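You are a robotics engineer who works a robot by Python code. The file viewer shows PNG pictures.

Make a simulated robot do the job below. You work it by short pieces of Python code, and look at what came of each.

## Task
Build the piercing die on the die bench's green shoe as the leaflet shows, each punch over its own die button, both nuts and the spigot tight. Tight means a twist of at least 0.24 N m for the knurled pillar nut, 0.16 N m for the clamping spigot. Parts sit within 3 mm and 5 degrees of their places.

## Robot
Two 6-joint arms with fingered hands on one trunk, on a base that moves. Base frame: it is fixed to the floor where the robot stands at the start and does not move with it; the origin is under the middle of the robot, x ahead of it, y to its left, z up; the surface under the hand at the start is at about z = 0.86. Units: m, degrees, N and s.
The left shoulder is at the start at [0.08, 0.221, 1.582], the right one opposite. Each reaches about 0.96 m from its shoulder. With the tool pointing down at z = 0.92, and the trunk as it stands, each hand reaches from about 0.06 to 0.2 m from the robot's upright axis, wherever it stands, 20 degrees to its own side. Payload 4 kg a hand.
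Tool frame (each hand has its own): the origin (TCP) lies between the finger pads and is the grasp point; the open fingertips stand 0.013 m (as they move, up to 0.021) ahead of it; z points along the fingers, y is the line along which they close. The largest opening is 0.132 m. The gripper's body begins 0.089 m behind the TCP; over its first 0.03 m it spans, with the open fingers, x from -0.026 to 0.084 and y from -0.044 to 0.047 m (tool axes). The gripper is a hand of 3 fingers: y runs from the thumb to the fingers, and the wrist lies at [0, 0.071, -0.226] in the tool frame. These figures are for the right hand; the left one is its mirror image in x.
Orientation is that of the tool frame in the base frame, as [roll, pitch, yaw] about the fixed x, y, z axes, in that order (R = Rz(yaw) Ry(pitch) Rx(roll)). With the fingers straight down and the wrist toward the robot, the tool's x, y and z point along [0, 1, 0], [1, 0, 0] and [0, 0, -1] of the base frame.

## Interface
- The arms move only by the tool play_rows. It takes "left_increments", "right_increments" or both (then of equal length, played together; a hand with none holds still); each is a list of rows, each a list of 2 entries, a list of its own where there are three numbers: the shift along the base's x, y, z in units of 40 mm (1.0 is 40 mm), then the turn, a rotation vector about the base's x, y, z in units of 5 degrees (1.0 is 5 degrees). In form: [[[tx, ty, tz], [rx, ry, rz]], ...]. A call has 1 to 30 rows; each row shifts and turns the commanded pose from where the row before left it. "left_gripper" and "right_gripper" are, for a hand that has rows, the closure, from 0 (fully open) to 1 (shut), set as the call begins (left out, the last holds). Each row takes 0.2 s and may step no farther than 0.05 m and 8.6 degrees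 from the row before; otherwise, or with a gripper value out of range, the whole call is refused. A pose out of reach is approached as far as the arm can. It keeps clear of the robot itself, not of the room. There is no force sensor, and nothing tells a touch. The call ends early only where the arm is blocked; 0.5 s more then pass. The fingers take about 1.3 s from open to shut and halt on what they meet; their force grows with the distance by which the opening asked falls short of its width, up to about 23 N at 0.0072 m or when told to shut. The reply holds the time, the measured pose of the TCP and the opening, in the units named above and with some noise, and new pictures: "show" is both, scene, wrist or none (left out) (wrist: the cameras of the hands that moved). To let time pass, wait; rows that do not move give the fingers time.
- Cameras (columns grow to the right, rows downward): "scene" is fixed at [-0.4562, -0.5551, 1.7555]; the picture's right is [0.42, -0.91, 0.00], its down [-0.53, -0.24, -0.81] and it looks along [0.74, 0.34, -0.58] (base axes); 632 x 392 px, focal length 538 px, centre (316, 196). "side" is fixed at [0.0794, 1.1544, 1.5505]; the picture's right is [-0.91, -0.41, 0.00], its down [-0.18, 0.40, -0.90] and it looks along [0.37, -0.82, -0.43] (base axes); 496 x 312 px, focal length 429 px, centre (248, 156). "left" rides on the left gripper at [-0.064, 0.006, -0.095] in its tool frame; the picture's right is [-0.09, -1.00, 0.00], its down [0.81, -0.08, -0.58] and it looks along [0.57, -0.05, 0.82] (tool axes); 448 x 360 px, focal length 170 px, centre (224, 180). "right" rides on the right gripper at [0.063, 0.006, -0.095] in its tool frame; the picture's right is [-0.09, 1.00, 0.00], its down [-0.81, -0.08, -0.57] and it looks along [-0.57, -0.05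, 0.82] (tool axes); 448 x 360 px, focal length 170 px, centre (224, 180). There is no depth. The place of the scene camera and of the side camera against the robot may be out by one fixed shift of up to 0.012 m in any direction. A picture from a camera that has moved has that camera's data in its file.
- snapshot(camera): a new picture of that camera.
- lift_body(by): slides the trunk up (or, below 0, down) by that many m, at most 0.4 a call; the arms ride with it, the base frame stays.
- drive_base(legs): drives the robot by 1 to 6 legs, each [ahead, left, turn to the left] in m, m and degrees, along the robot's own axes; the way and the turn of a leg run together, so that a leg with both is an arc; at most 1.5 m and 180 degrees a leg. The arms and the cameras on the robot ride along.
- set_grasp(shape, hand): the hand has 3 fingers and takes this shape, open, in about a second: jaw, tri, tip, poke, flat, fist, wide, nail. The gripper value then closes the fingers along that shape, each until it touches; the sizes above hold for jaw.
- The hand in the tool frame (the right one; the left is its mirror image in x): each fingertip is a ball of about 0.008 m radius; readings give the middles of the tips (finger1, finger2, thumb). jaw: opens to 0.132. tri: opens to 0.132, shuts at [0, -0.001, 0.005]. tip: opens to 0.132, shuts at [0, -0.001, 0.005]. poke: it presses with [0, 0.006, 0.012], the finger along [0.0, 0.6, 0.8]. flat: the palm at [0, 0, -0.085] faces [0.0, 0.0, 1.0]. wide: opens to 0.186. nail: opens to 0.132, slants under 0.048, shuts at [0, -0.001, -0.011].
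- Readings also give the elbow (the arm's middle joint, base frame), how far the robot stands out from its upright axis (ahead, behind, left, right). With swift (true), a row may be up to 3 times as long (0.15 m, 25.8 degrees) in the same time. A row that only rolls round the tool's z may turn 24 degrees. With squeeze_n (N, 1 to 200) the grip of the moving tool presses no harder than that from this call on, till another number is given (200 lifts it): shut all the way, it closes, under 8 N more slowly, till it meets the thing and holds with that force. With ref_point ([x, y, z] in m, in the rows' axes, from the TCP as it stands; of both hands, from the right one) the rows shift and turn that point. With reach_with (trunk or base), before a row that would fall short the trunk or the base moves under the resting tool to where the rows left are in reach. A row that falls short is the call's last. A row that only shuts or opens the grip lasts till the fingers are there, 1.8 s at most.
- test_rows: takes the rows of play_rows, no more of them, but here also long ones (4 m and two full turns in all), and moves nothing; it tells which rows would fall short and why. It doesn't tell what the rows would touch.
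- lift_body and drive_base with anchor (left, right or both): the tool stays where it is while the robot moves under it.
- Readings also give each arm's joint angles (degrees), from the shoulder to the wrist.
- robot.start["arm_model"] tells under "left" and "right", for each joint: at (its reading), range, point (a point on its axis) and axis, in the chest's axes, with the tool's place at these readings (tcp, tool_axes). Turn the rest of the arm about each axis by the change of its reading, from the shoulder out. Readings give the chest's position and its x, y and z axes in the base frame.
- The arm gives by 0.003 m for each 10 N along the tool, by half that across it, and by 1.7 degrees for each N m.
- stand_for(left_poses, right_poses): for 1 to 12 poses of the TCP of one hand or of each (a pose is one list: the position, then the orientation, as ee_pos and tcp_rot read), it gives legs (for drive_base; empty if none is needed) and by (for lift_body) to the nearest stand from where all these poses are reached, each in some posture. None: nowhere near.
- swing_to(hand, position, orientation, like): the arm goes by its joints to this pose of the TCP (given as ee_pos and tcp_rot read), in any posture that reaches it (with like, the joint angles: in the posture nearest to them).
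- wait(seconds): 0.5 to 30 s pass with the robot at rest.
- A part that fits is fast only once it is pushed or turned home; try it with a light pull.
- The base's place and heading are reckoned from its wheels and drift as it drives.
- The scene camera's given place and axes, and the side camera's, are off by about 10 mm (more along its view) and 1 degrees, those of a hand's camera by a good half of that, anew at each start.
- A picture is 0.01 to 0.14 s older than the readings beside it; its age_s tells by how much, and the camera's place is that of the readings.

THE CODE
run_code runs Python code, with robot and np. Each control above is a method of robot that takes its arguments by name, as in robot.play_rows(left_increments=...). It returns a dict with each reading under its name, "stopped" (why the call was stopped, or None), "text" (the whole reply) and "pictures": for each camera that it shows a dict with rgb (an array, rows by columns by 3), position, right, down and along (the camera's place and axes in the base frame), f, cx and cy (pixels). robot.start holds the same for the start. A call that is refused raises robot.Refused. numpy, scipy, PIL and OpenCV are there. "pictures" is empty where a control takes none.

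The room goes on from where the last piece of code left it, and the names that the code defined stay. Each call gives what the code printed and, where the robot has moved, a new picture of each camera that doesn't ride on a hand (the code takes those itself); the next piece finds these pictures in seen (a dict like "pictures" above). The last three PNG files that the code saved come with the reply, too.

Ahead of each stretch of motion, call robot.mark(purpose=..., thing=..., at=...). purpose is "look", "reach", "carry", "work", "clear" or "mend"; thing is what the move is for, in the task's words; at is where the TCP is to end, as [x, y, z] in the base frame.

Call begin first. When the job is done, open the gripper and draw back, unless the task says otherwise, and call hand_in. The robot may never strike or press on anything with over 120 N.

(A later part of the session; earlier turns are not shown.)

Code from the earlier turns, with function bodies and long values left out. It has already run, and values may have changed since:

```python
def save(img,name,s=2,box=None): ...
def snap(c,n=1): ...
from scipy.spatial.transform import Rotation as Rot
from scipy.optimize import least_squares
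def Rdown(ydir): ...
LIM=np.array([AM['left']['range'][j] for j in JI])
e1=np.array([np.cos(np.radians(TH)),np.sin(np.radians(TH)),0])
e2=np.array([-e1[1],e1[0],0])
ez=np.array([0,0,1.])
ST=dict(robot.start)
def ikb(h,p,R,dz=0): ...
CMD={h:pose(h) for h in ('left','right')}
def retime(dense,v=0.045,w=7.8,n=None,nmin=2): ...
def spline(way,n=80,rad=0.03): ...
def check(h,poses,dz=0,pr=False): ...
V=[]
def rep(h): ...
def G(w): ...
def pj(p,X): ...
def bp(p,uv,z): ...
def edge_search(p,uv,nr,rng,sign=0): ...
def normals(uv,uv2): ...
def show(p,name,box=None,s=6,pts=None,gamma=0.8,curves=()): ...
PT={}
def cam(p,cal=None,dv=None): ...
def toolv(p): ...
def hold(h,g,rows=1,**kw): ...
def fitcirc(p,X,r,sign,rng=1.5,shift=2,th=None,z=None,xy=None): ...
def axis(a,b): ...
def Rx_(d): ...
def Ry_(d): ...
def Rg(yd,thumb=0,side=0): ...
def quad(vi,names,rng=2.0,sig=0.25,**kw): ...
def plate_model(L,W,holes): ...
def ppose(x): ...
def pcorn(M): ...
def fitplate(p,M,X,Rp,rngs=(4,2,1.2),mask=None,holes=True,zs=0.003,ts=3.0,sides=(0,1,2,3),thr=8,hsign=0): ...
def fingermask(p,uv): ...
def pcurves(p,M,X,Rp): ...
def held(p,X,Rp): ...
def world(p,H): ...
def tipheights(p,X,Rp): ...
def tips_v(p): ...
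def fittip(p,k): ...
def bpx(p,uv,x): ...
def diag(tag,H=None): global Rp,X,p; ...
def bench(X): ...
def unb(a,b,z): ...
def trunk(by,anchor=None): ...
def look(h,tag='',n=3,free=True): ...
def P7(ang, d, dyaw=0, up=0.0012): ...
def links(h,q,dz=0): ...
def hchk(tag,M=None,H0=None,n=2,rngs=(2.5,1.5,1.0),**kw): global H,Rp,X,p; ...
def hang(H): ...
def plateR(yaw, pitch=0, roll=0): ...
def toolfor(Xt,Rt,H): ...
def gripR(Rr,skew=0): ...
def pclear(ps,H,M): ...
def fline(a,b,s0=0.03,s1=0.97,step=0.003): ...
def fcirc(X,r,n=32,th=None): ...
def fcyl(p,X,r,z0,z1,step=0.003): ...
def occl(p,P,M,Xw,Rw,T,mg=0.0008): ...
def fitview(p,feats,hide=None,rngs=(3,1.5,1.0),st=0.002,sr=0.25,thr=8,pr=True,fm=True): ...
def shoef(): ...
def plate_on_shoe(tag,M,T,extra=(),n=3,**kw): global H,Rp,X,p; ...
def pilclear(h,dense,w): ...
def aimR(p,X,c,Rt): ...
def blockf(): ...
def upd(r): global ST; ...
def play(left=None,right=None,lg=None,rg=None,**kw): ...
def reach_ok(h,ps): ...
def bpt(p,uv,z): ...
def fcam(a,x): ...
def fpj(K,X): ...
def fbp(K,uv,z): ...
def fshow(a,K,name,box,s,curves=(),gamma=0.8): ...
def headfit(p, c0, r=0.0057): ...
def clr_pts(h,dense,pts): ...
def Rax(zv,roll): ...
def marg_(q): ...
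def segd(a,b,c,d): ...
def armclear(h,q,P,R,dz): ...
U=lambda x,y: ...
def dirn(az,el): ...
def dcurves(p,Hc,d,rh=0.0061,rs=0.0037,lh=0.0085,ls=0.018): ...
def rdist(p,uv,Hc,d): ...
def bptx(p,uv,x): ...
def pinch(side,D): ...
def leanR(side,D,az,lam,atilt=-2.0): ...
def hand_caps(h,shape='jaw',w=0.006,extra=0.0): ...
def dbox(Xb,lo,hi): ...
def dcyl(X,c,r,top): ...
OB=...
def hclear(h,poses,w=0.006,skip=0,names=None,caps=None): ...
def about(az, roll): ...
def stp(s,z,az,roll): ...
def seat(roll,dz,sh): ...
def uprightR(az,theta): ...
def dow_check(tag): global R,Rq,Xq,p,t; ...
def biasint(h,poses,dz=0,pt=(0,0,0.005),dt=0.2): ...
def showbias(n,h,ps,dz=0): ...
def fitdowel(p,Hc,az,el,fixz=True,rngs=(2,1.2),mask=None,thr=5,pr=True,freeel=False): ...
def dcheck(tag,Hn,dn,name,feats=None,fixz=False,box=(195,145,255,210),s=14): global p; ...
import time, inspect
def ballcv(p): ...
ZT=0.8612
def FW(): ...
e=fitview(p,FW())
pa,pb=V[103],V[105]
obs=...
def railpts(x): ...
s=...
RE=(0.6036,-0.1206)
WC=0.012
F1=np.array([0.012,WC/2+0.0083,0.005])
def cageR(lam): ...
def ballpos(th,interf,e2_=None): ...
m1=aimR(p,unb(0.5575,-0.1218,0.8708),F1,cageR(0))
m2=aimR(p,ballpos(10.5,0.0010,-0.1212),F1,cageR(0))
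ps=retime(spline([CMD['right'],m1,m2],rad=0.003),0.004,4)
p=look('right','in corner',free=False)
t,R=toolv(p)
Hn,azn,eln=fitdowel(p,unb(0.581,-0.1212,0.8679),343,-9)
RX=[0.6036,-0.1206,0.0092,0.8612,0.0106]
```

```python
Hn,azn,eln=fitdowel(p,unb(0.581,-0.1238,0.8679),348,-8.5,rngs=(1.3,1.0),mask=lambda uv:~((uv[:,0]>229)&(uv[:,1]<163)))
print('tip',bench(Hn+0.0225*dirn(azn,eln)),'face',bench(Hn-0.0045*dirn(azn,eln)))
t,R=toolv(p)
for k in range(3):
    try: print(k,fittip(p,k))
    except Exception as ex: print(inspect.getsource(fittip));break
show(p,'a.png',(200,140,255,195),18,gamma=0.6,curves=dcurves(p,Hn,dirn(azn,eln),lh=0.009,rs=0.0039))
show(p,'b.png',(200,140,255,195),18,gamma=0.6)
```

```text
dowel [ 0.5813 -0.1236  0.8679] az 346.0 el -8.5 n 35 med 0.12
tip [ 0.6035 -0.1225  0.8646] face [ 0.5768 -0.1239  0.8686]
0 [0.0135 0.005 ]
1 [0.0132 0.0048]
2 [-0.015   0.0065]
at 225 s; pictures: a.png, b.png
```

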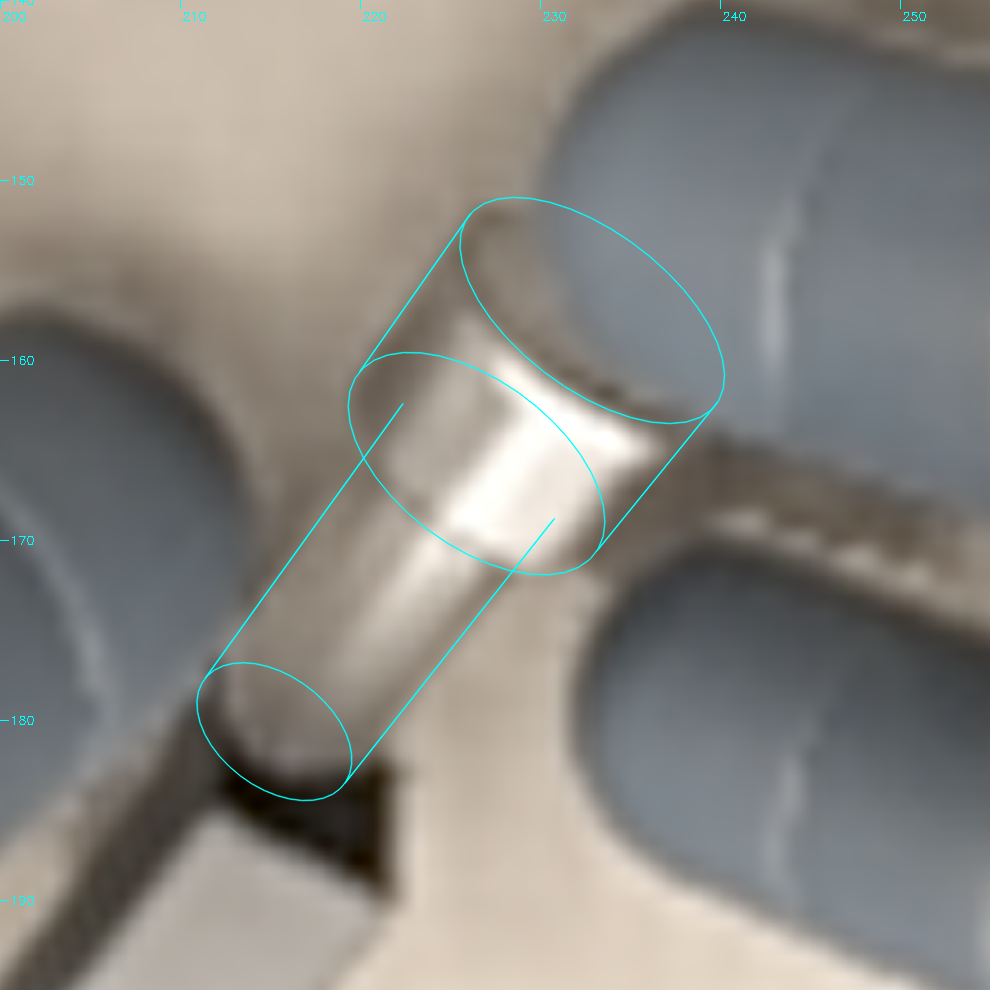

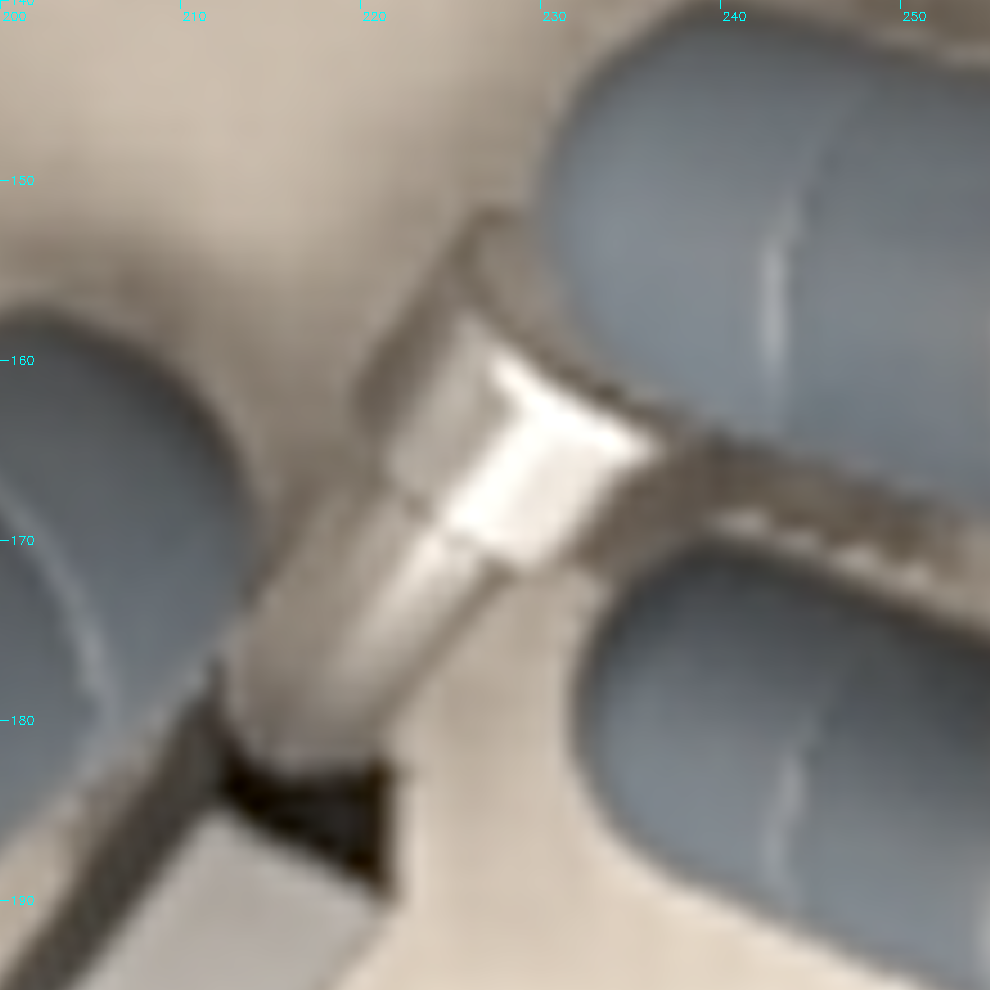

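```python
F1=np.array([0.012,0.0137,0.005])
def vault(p,ths,e2_=-0.1218,lamk=0.53,th0=10):
    return [aimR(p,ballpos(th,0.0013+0.001*np.clip((th-10)/60,0,1),e2_),F1,cageR(lamk*(th-th0))) for th in ths]
full=vault(p,np.linspace(12,84,10))
print(check('right',full),hclear('right',full,w=0.012,skip=3),reach_ok('right',full))
ps=vault(p,[13,20,30,40,47,50])
play(right=ps)
p=look('right','vault 50',free=False);fitview(p,FW(),st=0.001)
t,R=toolv(p);print('F1',bench(t+R@F1),'wanted',bench(ballpos(50,0.002)))
tipc=unb(RE[0]-0.0025,-0.1225,ZT+0.0017)
d=dirn(343.2,-55)
show(p,'a.png',(190,125,270,205),13,gamma=0.7,curves=dcurves(p,tipc-0.0225*d,d,lh=0.009,rs=0.0039)+[pj(p,railpts(RX)[[0,1,3,2]])])
```

```text
right hand would fall short: row 9, 10 (row 9: the arm is stretched; short by 0.004 m and 4.0 degrees; the last pose is in reach with the trunk moved by -0.2 m; with reach_with the robot looks for a place from which the rows are in reach)
right fingertips at the last pose, as now bent (base frame): [[0.536, -0.29, 0.895], [0.555, -0.28, 0.883], [0.553, -0.311, 0.878]]
-50 {'blue': (np.float64(9.9), 47), 'table': (np.float64(11.4), 39)} False
right t=226.7 pos [ 0.5373 -0.2922  0.8881] err mm [-1.1  0.2  1.1] deg [-0.04 -0.2  -0.08] w 0.0115 q [   3.4   25.3   46.7  -32.1  -75.5 -111.3] chest z 1.5804
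view 107 right tool [ 0.5374 -0.2922  0.8878] ydir 109.49 tilt 20.67 off cmd mm [-0.98  0.21  0.8 ] deg [-0.04 -0.23 -0.08]
fitview d mm [ 1.65  0.63 -0.52] +- [0.23 0.43 0.19] deg [-0.08  0.41  0.01] | per feat (n,mean,med): [(21, 0.4, 0.37), (2, -0.69, 0.69), (10, 0.16, 0.16), (18, 0.33, 0.41), (24, -0.07, 0.13), (15, -0.01, 0.01)]
F1 [ 0.5811 -0.1205  0.8888] wanted [ 0.5802 -0.1206  0.8883]
at 227 s; pictures: scene, side, a.png
```

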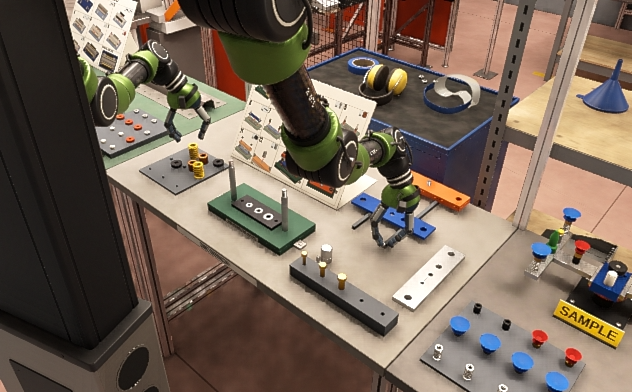

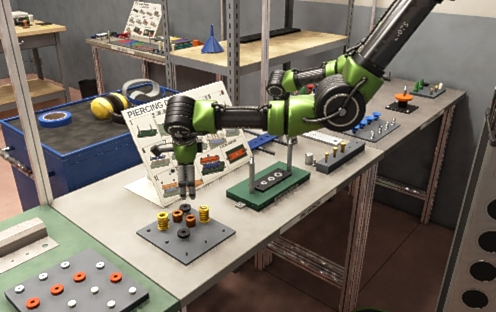

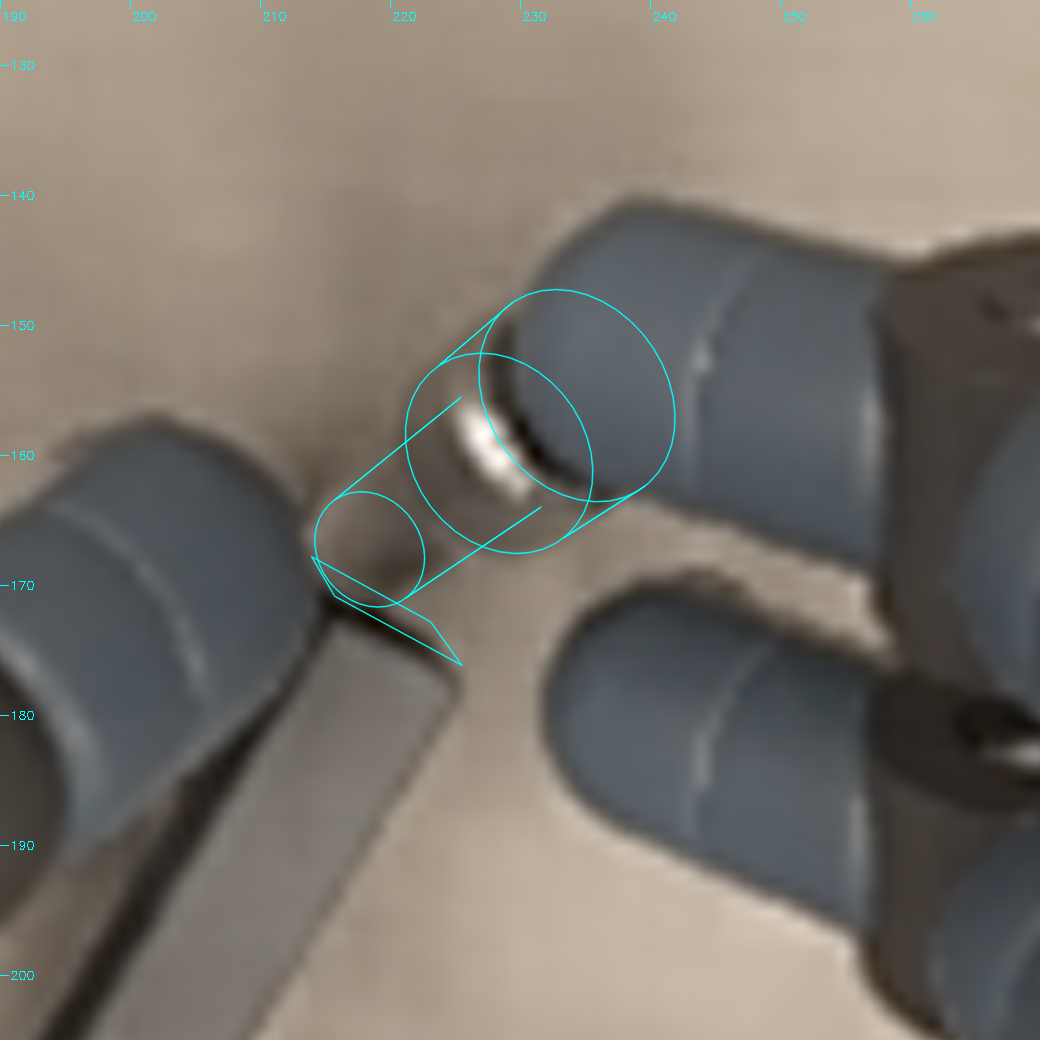

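```python
def fittilt(p,tipc,az,el,mask=None,rngs=(1.6,1.1),thr=3.5):
    x=np.zeros(2)
    def model(x):
        d=dirn(az,el);u=np.cross(d,e2);u/=np.linalg.norm(u);d=d+x[0]*u+x[1]*e2;d/=np.linalg.norm(d);H=tipc-0.0225*d
        o=cam(p)[0];n=np.cross(d,H-o);n/=np.linalg.norm(n);m=np.cross(n,d);m*=np.sign(m@(o-H));P=[];T=[]
        for sg in(1,-1):
            for s in np.linspace(-0.003,0.004,7):P.append(H+s*d+sg*0.0061*n);T.append(d)
        for th in np.linspace(-1.4,1.4,13):P.append(H+0.0045*d+0.0061*(np.sin(th)*n+np.cos(th)*m));T.append(np.cos(th)*n-np.sin(th)*m)
        return np.array(P),np.array(T),H,d
    for rng in rngs:
        P,T=model(x)[:2];uv=pj(p,P);nr=normals(uv,pj(p,P+1e-4*T));e,m,ok=edge_search(p,uv,nr,rng);ok&=m>thr
        s=least_squares(lambda y:np.r_[np.sum((pj(p,model(y)[0][ok])-e[ok])*nr[ok],1),y/0.3],x,loss='cauchy',f_scale=0.4,x_scale=0.05);x=s.x
    H,d=model(x)[2:];print('head',np.round(bench(H),4),'dir',np.round(bench(d),3),'el %.1f'%np.degrees(np.arcsin(-d[2])),ok.sum());return H,d
Hn,dn=fittilt(p,tipc,343.2,-55)
t,R=toolv(p);f=t+R@F1-tipc;print('F1 along',-f@dn,'off axis',np.round(bench(f-(f@dn)*dn)*1e3,1))
def vault2(p,ths,l0,l1,e2_=-0.1215):
    return [aimR(p,ballpos(th,0.0019+0.0004*(th-50)/32,e2_),F1,cageR(l0+(l1-l0)*(th-50)/32)) for th in ths]
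ps=vault2(p,[54,62,70,77,80,81],21,26)
print([np.round(ikb('right',*q)) for q in ps[-1:]])
if reach_ok('right',ps):
    play(right=ps)
    p=look('right','vault 81',free=False);fitview(p,FW(),st=0.001)
    t,R=toolv(p);print('F1',bench(t+R@F1),'wanted',bench(ballpos(81,0.0023)))
    tipc=unb(RE[0]-0.0039,-0.1225,ZT)
    d=-ez
    show(p,'a.png',(190,115,270,195),13,gamma=0.7,curves=dcurves(p,tipc-0.0225*d,d+1e-3*e1,lh=0.009,rs=0.0039)+[pj(p,railpts(RX)[[0,1,3,2]])])
    q=snap('scene',4);save(q,'b.png',12,(360,215,430,265))
```

```text
head [ 0.5886 -0.123   0.8816] dir [ 0.554  0.022 -0.832] el 56.3 25
F1 along 0.03262174889374221 off axis [-1.9  2.7 -1.2]
Traceback (most recent call last):
  File "code159", line 19, in <module>
    print([np.round(ikb('right',*q)) for q in ps[-1:]])
           ~~~~~~~~^^^^^^^^^^^^^^^^^
TypeError: loop of ufunc does not support argument 0 of type NoneType which has no callable rint method
at 227 s; pictures: none, as the robot has not moved
```

```python
print(LIM)
for l1 in (26,23,21,19,17,15):
    ps=vault2(p,[54,62,70,77,80,81],21,l1)
    q=ikb('right',*ps[-1]);print(l1,None if q is None else np.round(q),reach_ok('right',ps))
```

```text
[[-107.  107.]
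 [ -66.  124.]
 [   2.  147.]
 [-164.  164.]
 [-115.  115.]
 [-172.  172.]]
26 None True
23 [   4.   33.   33.  -32.  -72. -110.] True
21 [   4.   30.   39.  -32.  -73. -110.] True
19 [   4.   28.   43.  -33.  -73. -110.] True
17 [   3.   26.   47.  -33.  -73. -110.] True
15 [   3.   24.   50.  -34.  -73. -109.] True
at 227 s; pictures: scene, side
```

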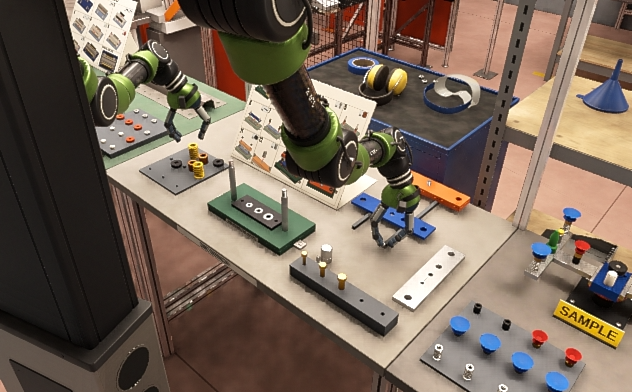

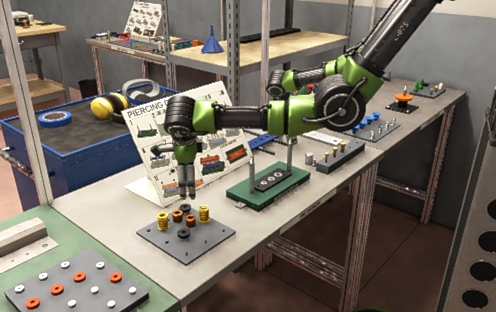

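```python
ps=vault2(p,[54,62,70,77,80,81],21,21,e2_=-0.1208)
play(right=ps)
p=look('right','vault 81',free=False);fitview(p,FW(),st=0.001)
t,R=toolv(p);print('F1',bench(t+R@F1),'wanted',bench(ballpos(81,0.0023)))
tipc=unb(RE[0]-0.0039,-0.1225,ZT)
d=-ez
show(p,'a.png',(190,115,270,195),13,gamma=0.7,curves=dcurves(p,tipc-0.0225*d,d+1e-3*e1,lh=0.009,rs=0.0039)+[pj(p,railpts(RX)[[0,1,3,2]])])
q=snap('scene',4);save(q,'b.png',12,(360,215,430,265))
show(p,'c.png',(190,115,270,195),13,gamma=0.7)
```

```text
right t=228.4 pos [ 0.551  -0.2977  0.8922] err mm [-0.7 -1.   0.1] deg [-0.03 -0.09  0.11] w 0.0113 q [   3.8   28.4   42.4  -32.2  -74.4 -111. ] chest z 1.5814
view 108 right tool [ 0.5514 -0.2972  0.8921] ydir 109.54 tilt 20.76 off cmd mm [-0.21 -0.43 -0.  ] deg [-0.09 -0.08  0.01]
fitview d mm [ 1.14  0.53 -0.44] +- [0.22 0.3  0.14] deg [ 0.08  0.51 -0.03] | per feat (n,mean,med): [(20, 0.41, 0.39), (4, -0.26, 0.27), (21, 0.31, 0.31), (16, 0.25, 0.28), (23, -0.06, 0.13), (14, -0.03, 0.12)]
F1 [ 0.5952 -0.1212  0.8933] wanted [ 0.595  -0.1206  0.8939]
at 228 s; pictures: scene, side, a.png, b.png, c.png
```

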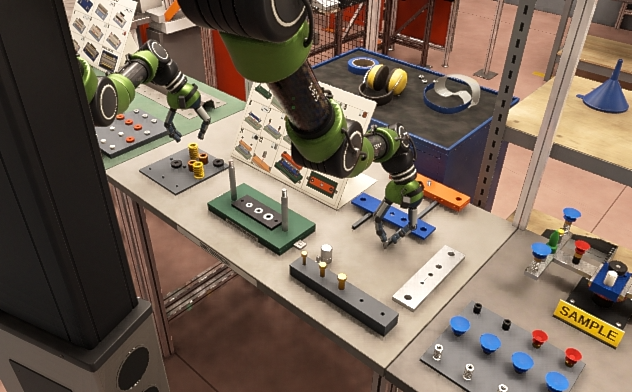

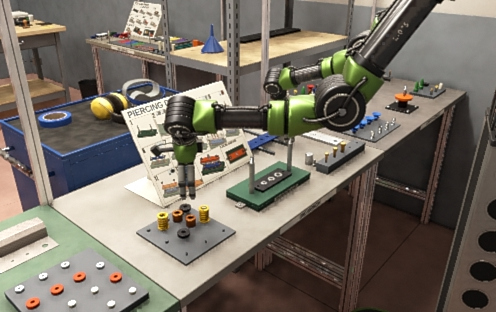

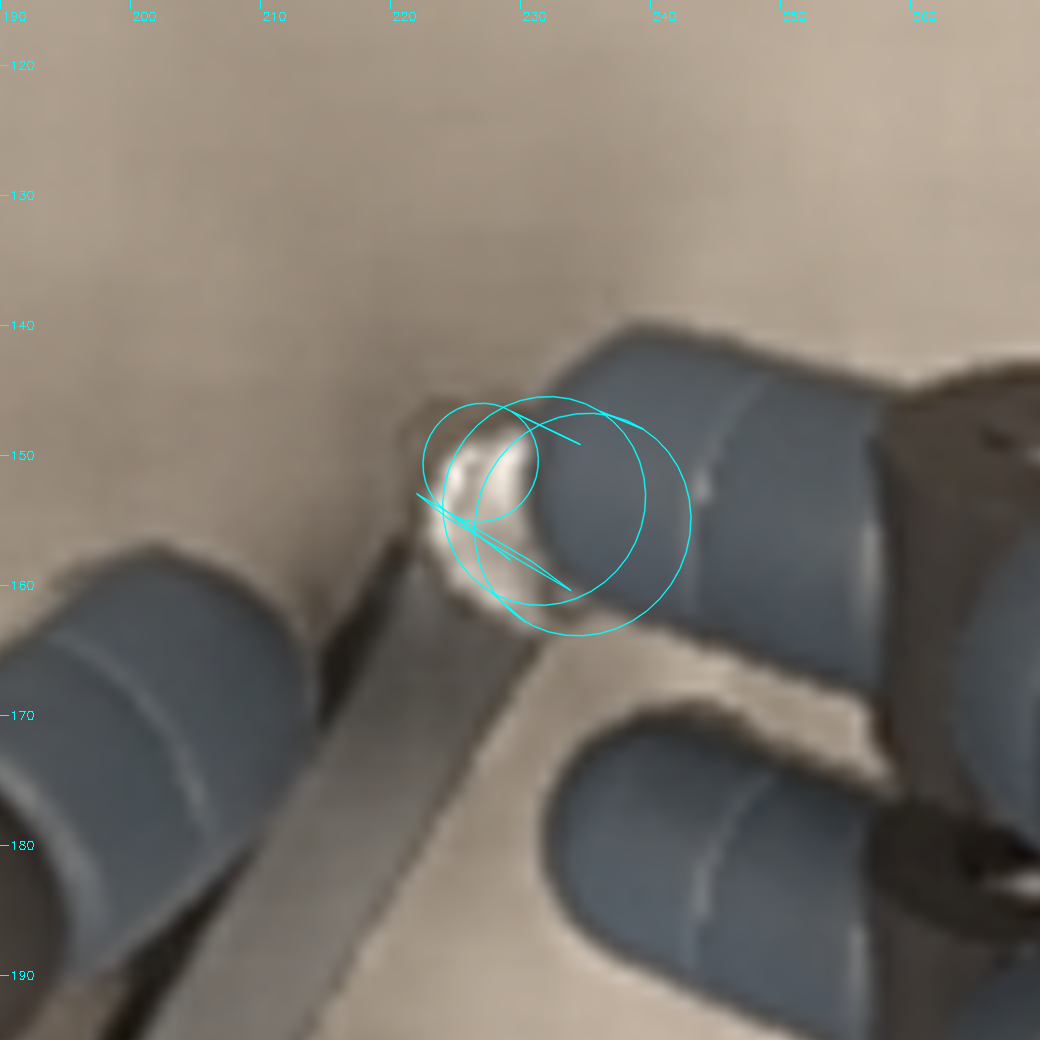

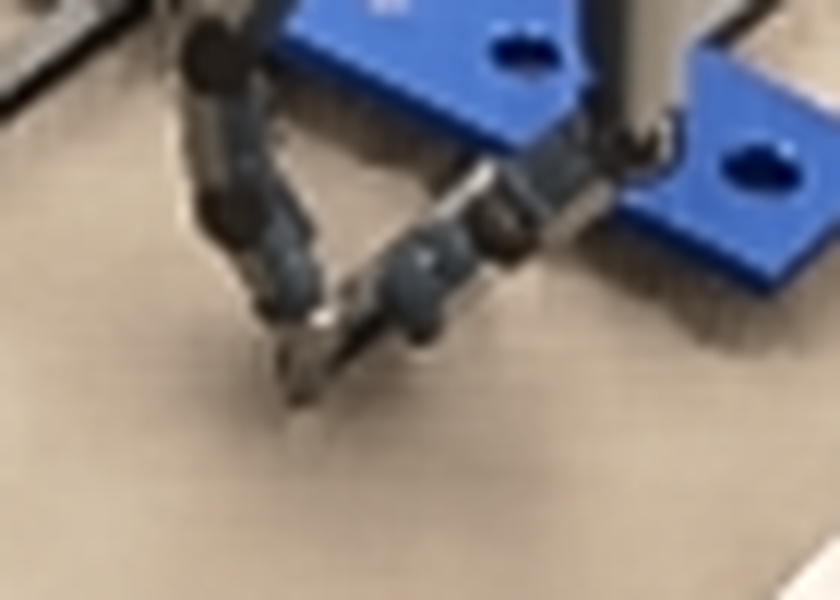

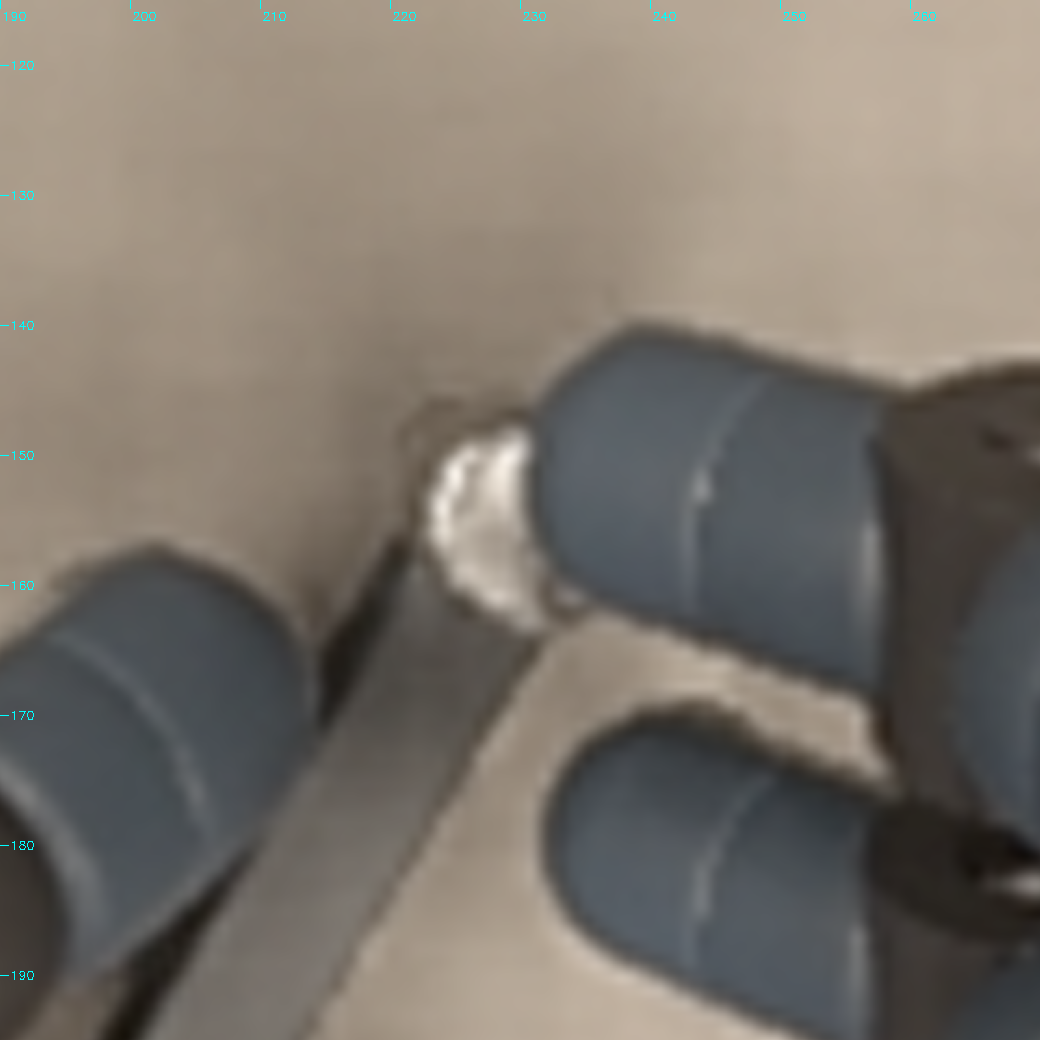

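```python
X_,r_=None,None
top=bp(p,np.array([[230.7,155.0]]),ZT+0.0268).reshape(3);bot=bp(p,np.array([[224.6,149.6]]),ZT+0.0015).reshape(3)
print('top',bench(top),'tip',bench(bot))
ax=(top+bot)/2
NEST=np.array([0,0.0033,0.0046])
Rn=Rg(111.3,2.5)
c0,R0=CMD['right']
up=(c0+np.array([0,0,0.0055])-0.0005*e1,R0)
Xh=np.r_[ax[:2],ZT+0.0218]
mid=aimR(p,Xh+[0,0,0.0145],NEST,Rot.from_rotvec(e2*np.radians(7)).as_matrix()@Rn)
fin=aimR(p,Xh+[0,0,0.0006],NEST,Rn)
OB['dw']=lambda X:dcyl(X,ax[:2],0.0061,ZT+0.027)
ps=retime(spline([up,mid,fin],rad=0.004),0.008,6)
t,R=toolv(p);off=t-c0
for q_ in [up]+ps:
    tp=[q_[0]+off+q_[1]@np.array(a) for a in([.012,.0173,.005],[-.012,.0173,.005],[0,-.0177,.004])]
    print(np.round([ (np.hypot(max(np.linalg.norm(a[:2]-ax[:2])-0.0061,0),max(a[2]-ZT-0.027,0))-r)*1e3 for a,r in zip(tp,(.008,.008,.009))],1),np.round([a[2]-ZT for a in tp],4))
```

```text
top [ 0.6009 -0.1253  0.888 ] tip [ 0.6    -0.1251  0.8627]
[ 4.1 10.2 10.3] [0.0383 0.0316 0.0281]
[4.5 9.5 9.5] [0.0384 0.0324 0.0291]
[5.7 8.3 8.4] [0.0384 0.0338 0.031 ]
[7.9 7.6 7.6] [0.0385 0.0358 0.0336]
[5.2 4.9 6.1] [0.0318 0.0306 0.0292]
[4.3 4.4 5.9] [0.0256 0.0253 0.0245]
[4.3 4.3 5.9] [0.0225 0.0226 0.0221]
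at 228 s; pictures: none, as the robot has not moved
```

```python
robot.mark(purpose='reach',thing='headed dowel, now standing',at=[float(x) for x in fin[0]])
play(right=[((c0+up[0])/2,R0),up])
p=look('right','released',free=False);fitview(p,FW(),st=0.001)
Xt,rt,rms,e=fitcirc(p,top,0.0056,-1,rng=2,th=np.linspace(100,400,30)) if False else (top,0,0,None)
show(p,'a.png',(190,115,270,195),13,gamma=0.7,curves=dcurves(p,np.r_[ax[:2],ZT+0.0225],-ez+1e-3*e1,lh=0.009,rs=0.0039))
```

```text
right t=229.6 pos [ 0.5497 -0.2959  0.8974] err mm [-1.5  0.7 -0.2] deg [-0.12 -0.13  0.04] w 0.0114 q [   3.8   27.5   45.   -32.1  -75.7 -111.8] chest z 1.5801
view 109 right tool [ 0.5505 -0.2962  0.8974] ydir 109.52 tilt 20.67 off cmd mm [-0.63  0.38 -0.22] deg [-0.17 -0.14 -0.01]
fitview d mm [ 0.88  0.17 -0.77] +- [0.23 0.28 0.13] deg [ 0.13  0.06 -0.06] | per feat (n,mean,med): [(32, 0.17, 0.17), (6, -0.33, 0.4), (26, 0.42, 0.54), (14, 0.18, 0.19), (28, -0.0, 0.12), (17, -0.0, 0.06)]
at 230 s; pictures: scene, side, a.png
```

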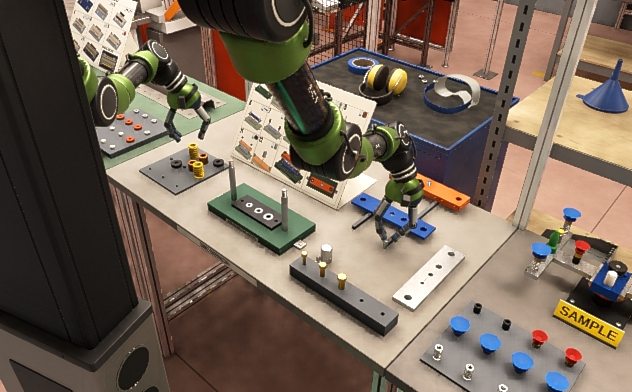

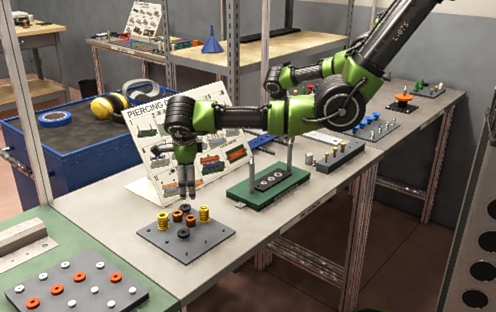

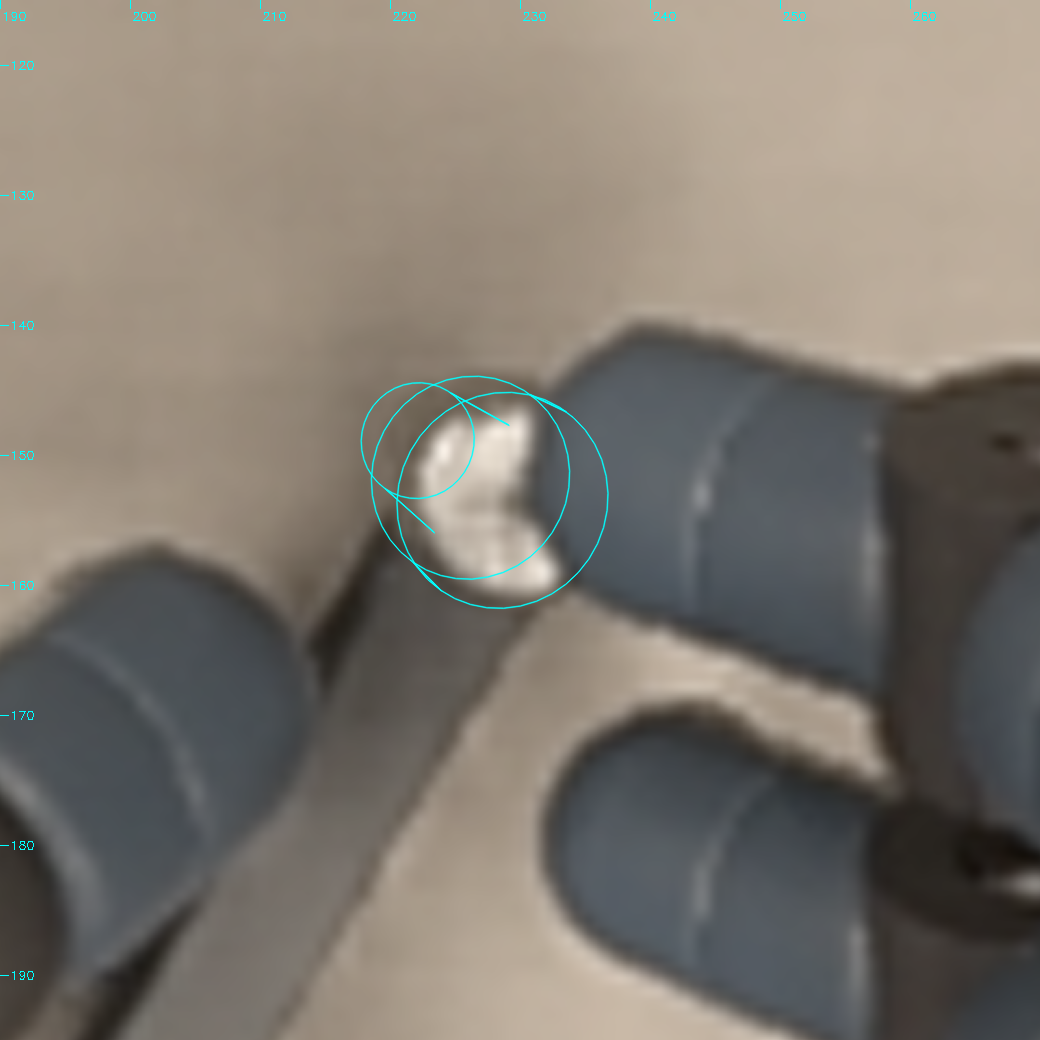

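```python
top=bp(p,np.array([[229.2,152.8]]),ZT+0.0268).reshape(3);print(bench(top))
Xh=np.r_[top[:2],ZT+0.0218]
mid=aimR(p,Xh+[0,0,0.0145],NEST,Rot.from_rotvec(e2*np.radians(7)).as_matrix()@Rn)
fin=aimR(p,Xh+[0,0,0.0008],NEST,Rn)
ps=retime(spline([CMD['right'],mid,fin],rad=0.004),0.007,5)
if reach_ok('right',ps): play(right=ps,rg=G(0.018))
p=look('right','round head',free=False);fitview(p,FW(),st=0.001)
t,R=toolv(p);print('head in tool',np.round(R.T@(Xh-t)*1e3,2),'tips',np.round((tips_v(p)[:,2]-ZT)*1e3,1))
show(p,'a.png',(190,135,270,215),13,gamma=0.7,curves=dcurves(p,Xh+[0,0,0.0007],-ez+1e-3*e1,lh=0.009,rs=0.0039)+[pj(p,railpts(RX)[[0,1,3,2]])]+ballcv(p))
```

```text
[ 0.5998 -0.1251  0.888 ]
right t=231.4 pos [ 0.5383 -0.2973  0.8909] err mm [-0.9 -0.3  1.7] deg [-0.12 -0.12  0.02] w 0.017 q [   2.7   10.3   69.5  -37.2  -67.2 -103. ] chest z 1.5787
view 110 right tool [ 0.5382 -0.2975  0.8905] ydir 111.31 tilt 2.42 off cmd mm [-1.   -0.56  1.27] deg [-0.09 -0.14 -0.08]
fitview d mm [-0.01 -0.53 -0.56] +- [0.21 0.31 0.19] deg [0.14 0.18 0.44] | per feat (n,mean,med): [(26, 0.07, 0.37), (11, -0.46, 0.4), (23, 0.14, 0.11), (18, 0.12, 0.56), (18, 0.07, 0.34), (11, 0.05, 0.12), (4, -0.01, 0.02)]
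head in tool [-2.    3.63  6.95] tips [23.9 24.5 22.5]
at 231 s; pictures: scene, side, a.png
```

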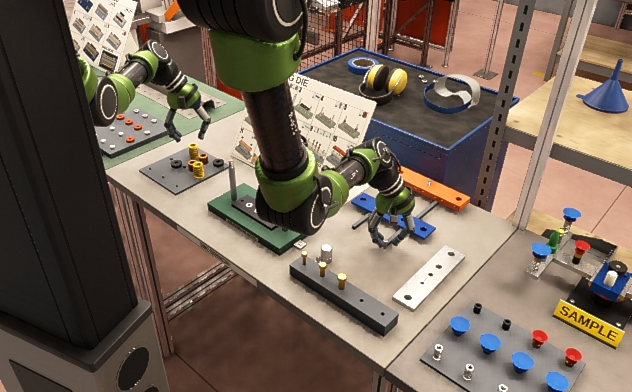

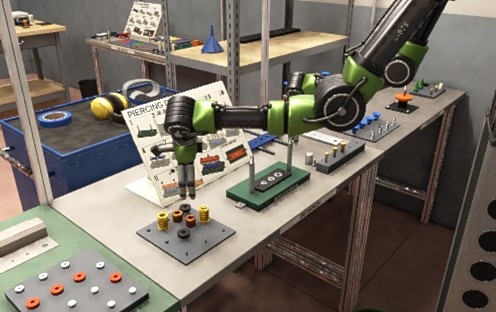

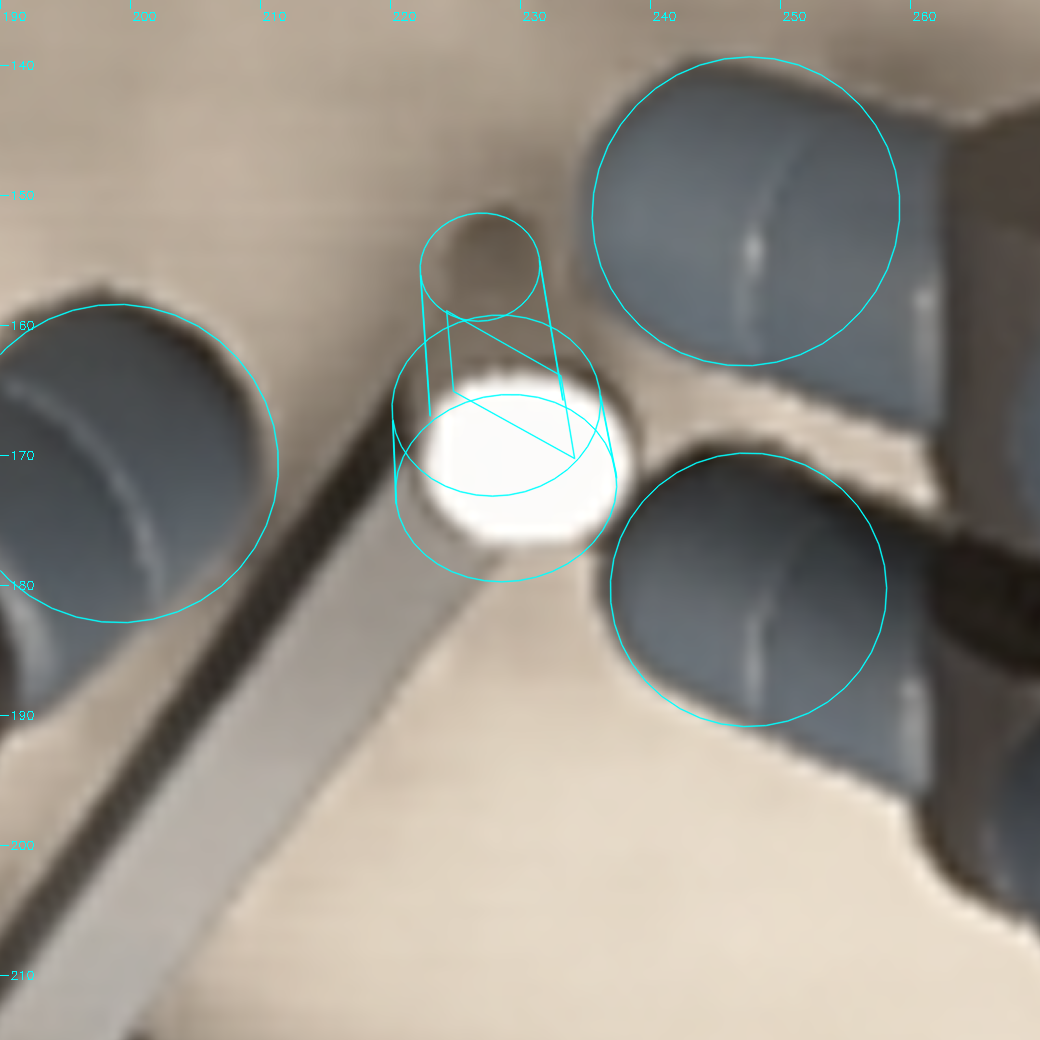

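```python
t,R=toolv(p)
topT=bpt(p,(230.5,170.2),(t[2]-(ZT+0.0268))/-R[2,2]);print('top in tool',topT*1e3)
Xh=np.r_[(t+R@topT)[:2],ZT+0.0218];print(bench(Xh))
for nm in('DL','DR'):
    for yd in(-60,-40,-17,0,20,60,73,90,111,125,138,150,163,175,190):
        X_=np.r_[PT[nm][:2],0.8938+0.0218-0.006];Rr=Rg(yd,2.5);ps_=(X_-Rr@NEST,Rr)
        q=ikb('right',*ps_)
        print(nm,yd,None if q is None else np.round(q),hclear('right',[ps_],w=0.012,skip=3,names=['PL','PR','leaf']))
```

```text
top in tool [0.0115 5.1559 1.7789]
[ 0.5974 -0.1253  0.883 ]
DL -60 [-30.  30.  44.  39. -77.  80.] {'PL': (np.float64(-1.7), 55)}
DL -40 [-30.  36.  33.  35. -85.  62.] {'PL': (np.float64(4.2), 55)}
DL -17 None {'PL': (np.float64(6.1), 17)}
DL 0 None {'PL': (np.float64(-1.2), 17)}
DL 20 None {'PL': (np.float64(-10.0), 17)}
DL 60 None {'PL': (np.float64(-15.3), 16)}
DL 73 None {'PL': (np.float64(-9.8), 15)}
DL 90 None {'PL': (np.float64(-15.3), 34)}
DL 111 [-42.  36.  33. -35. -85. -61.] {'PL': (np.float64(-15.3), 34)}
DL 125 [-42.  32.  41. -38. -80. -74.] {'PL': (np.float64(-10.6), 35)}
DL 138 [-42.  28.  47. -39. -75. -85.] {'PL': (np.float64(-4.9), 35)}
DL 150 [-42.  26.  51. -38. -69. -96.] {'PL': (np.float64(0.4), 35)}
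DL 163 [ -41.   23.   55.  -36.  -62. -109.] {'PL': (np.float64(5.9), 35)}
DL 175 [ -40.   21.   58.  -32.  -55. -122.] {'PL': (np.float64(7.8), 55)}
DL 190 [ -39.   19.   61.  -23.  -49. -141.] {'PL': (np.float64(3.1), 55)}
DR -60 [-19.  13.  70.  37. -91.  77.] {'PR': (np.float64(-12.6), 35)}
DR -40 [ -20.   16.   66.   32. -101.   61.] {'PR': (np.float64(-4.1), 35)}
DR -17 [ -22.   19.   61.   24. -110.   41.] {'PR': (np.float64(5.9), 35)}
DR 0 [ -23.   21.   58.   15. -114.   25.] {'PR': (np.float64(6.2), 55)}
DR 20 [ -26.   22.   57.    4. -116.    6.] {'PR': (np.float64(0.1), 55)}
DR 60 [ -30.   20.   59.  -19. -112.  -32.] {'PR': (np.float64(-14.2), 53)}
DR 73 [ -31.   19.   61.  -25. -108.  -44.] {'PR': (np.float64(-16.0), 53)}
DR 90 [ -33.   16.   65.  -32. -102.  -59.] {'PR': (np.float64(-12.5), 53)}
DR 111 [-33.  13.  70. -36. -92. -76.] {'PR': (np.float64(-3.9), 55)}
DR 125 [-34.  11.  73. -38. -84. -87.] {'PR': (np.float64(-0.3), 55)}
DR 138 [-33.   8.  76. -37. -77. -98.] {'PR': (np.float64(3.6), 55)}
DR 150 [ -33.    7.   78.  -35.  -70. -109.] {'PR': (np.float64(7.3), 55)}
DR 163 [ -32.    5.   80.  -31.  -62. -122.] {'PR': (np.float64(6.1), 17)}
DR 175 [ -31.    4.   82.  -25.  -56. -136.] {'PR': (np.float64(1.0), 17)}
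DR 190 [ -29.    3.   83.  -15.  -51. -156.] {'PR': (np.float64(-5.6), 17)}
at 231 s; pictures: none, as the robot has not moved
```

```python
fin=aimR(p,Xh+[0,0,-0.0004],NEST,Rn)
print(np.round((fin[0]-CMD['right'][0])*1e3,1))
play(right=[((fin[0]+CMD['right'][0])/2,fin[1]),fin])
hold('right',1.0,1,squeeze_n=4)
print(ST['right_fingertips'])
p=look('right','nest',free=False);fitview(p,FW(),st=0.001)
t,R=toolv(p);print('head in tool',np.round(R.T@(Xh-t)*1e3,2),'tips',np.round((tips_v(p)[:,2]-ZT)*1e3,1))
show(p,'a.png',(190,135,270,215),13,gamma=0.7,curves=dcurves(p,Xh+[0,0,0.0007],-ez+1e-3*e1,lh=0.009,rs=0.0039)+[pj(p,railpts(RX)[[0,1,3,2]])]+ballcv(p))
```

```text
[-0.7  1.6 -2.7]
right t=232.2 pos [ 0.5373 -0.2965  0.888 ] err mm [-1.3 -1.1  1.5] deg [-0.6  -0.2  -0.24] w 0.017 q [   2.3   10.2   69.   -37.9  -67.3 -101.7] chest z 1.5787
right t=233.4 pos [ 0.5373 -0.2966  0.8878] err mm [-1.3 -1.2  1.3] deg [-0.6  -0.2  -0.24] w 0.0013 q [   2.3   10.2   69.   -37.9  -67.2 -101.7] chest z 1.5787
[[0.012, 0.0079, 0.005], [-0.0122, 0.0134, 0.0059], [0.0002, -0.0077, 0.0044]]
view 111 right tool [ 0.538  -0.2965  0.8881] ydir 110.66 tilt 1.84 off cmd mm [-0.56 -1.14  1.65] deg [-0.57 -0.17 -0.27]
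fitview d mm [ 1.14  0.29 -0.23] +- [0.21 0.33 0.19] deg [0.09 0.47 0.06] | per feat (n,mean,med): [(24, 0.42, 0.42), (10, -0.4, 0.43), (22, 0.12, 0.22), (27, 0.06, 0.38), (15, 0.18, 0.12), (4, -0.07, 0.07), (2, -0.06, 0.12)]
head in tool [1.09 4.01 4.6 ] tips [21.6 20.7 21.6]
at 233 s; pictures: scene, side, a.png
```

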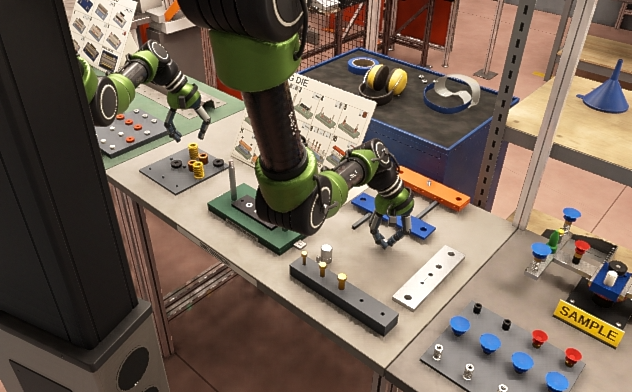

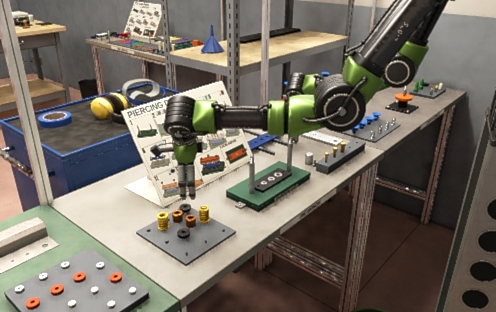

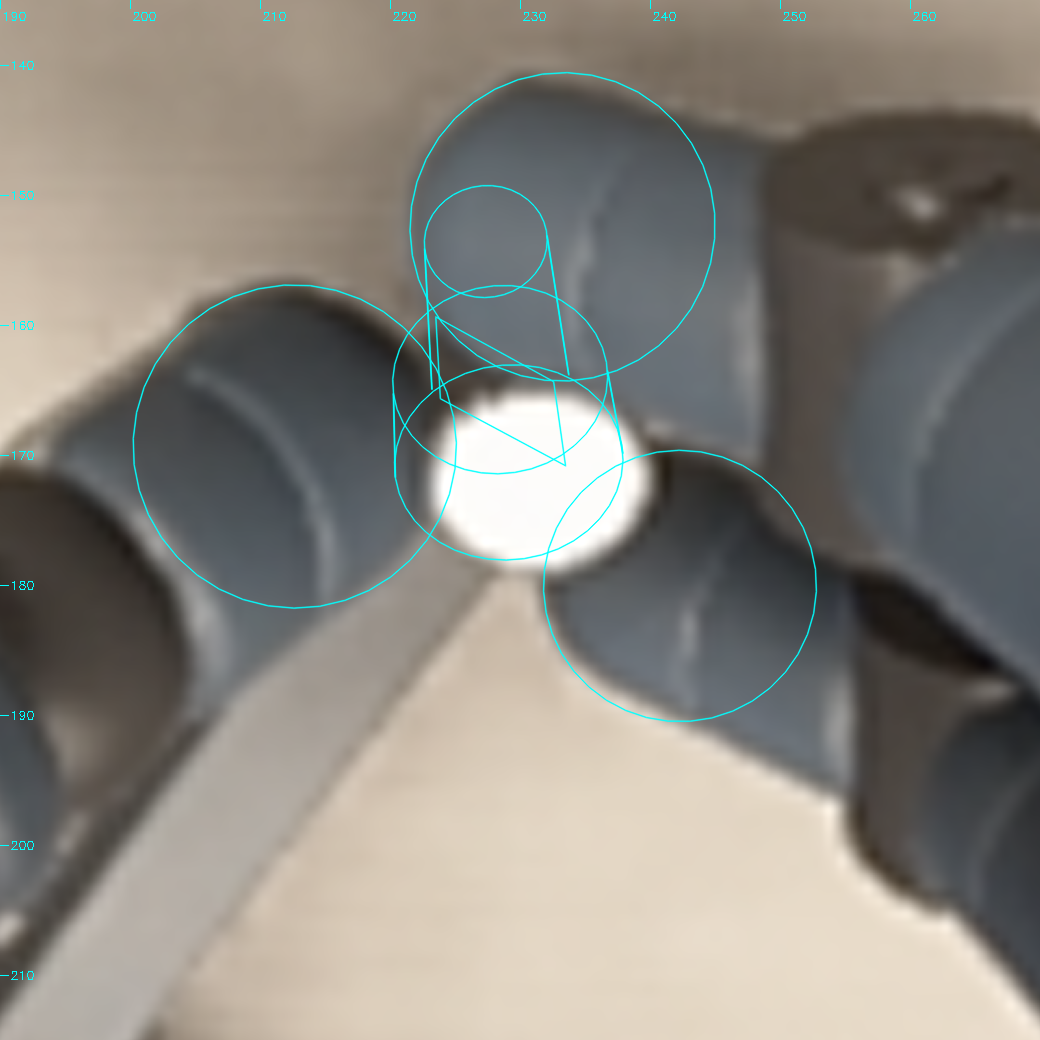

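```python
def blob(p,c,r=13,thr=235):
    g=np.asarray(p['rgb'],float).min(2);yy,xx=np.mgrid[:g.shape[0],:g.shape[1]]
    w=np.clip((g-150)/(thr-150),0,1)*(np.hypot(xx-c[0],yy-c[1])<r)
    return np.array([(w*xx).sum(),(w*yy).sum()])/w.sum(),w.sum()
print(blob(V[110],(230,170),10),blob(p,(231,172),10),[np.round(fittip(p,k)*1e3,1) for k in range(3)])
upd(robot.wait(seconds=2));rep('right');print(ST['right_fingertips'])
p=look('right','nest+2s',free=False)
print(blob(p,(231,172),10),[np.round(fittip(p,k)*1e3,1) for k in range(3)])
show(p,'a.png',(190,135,270,215),13,gamma=0.7,curves=ballcv(p))
```

```text
(array([230.4484, 170.4615]), np.float64(151.91372537051927)) (array([231.3355, 171.997 ]), np.float64(157.062745217716)) [array([7.7, 4.4]), array([13.4,  5.4]), array([-7.8,  6.2])]
right t=235.4 pos [ 0.5373 -0.2966  0.8879] err mm [-1.3 -1.2  1.4] deg [-0.6  -0.2  -0.24] w 0.0005 q [   2.3   10.2   69.   -37.9  -67.2 -101.7] chest z 1.5787
[[0.012, 0.0079, 0.005], [-0.0122, 0.0134, 0.0059], [0.0002, -0.0077, 0.0044]]
view 112 right tool [ 0.538  -0.2964  0.8882] ydir 110.67 tilt 1.84 off cmd mm [-0.56 -1.09  1.7 ] deg [-0.57 -0.18 -0.27]
(array([230.8902, 171.8793]), np.float64(160.48627427045037)) [array([7.2, 4.5]), array([13. ,  5.3]), array([-8.2,  7.1])]
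at 235 s; pictures: scene, side, a.png
```

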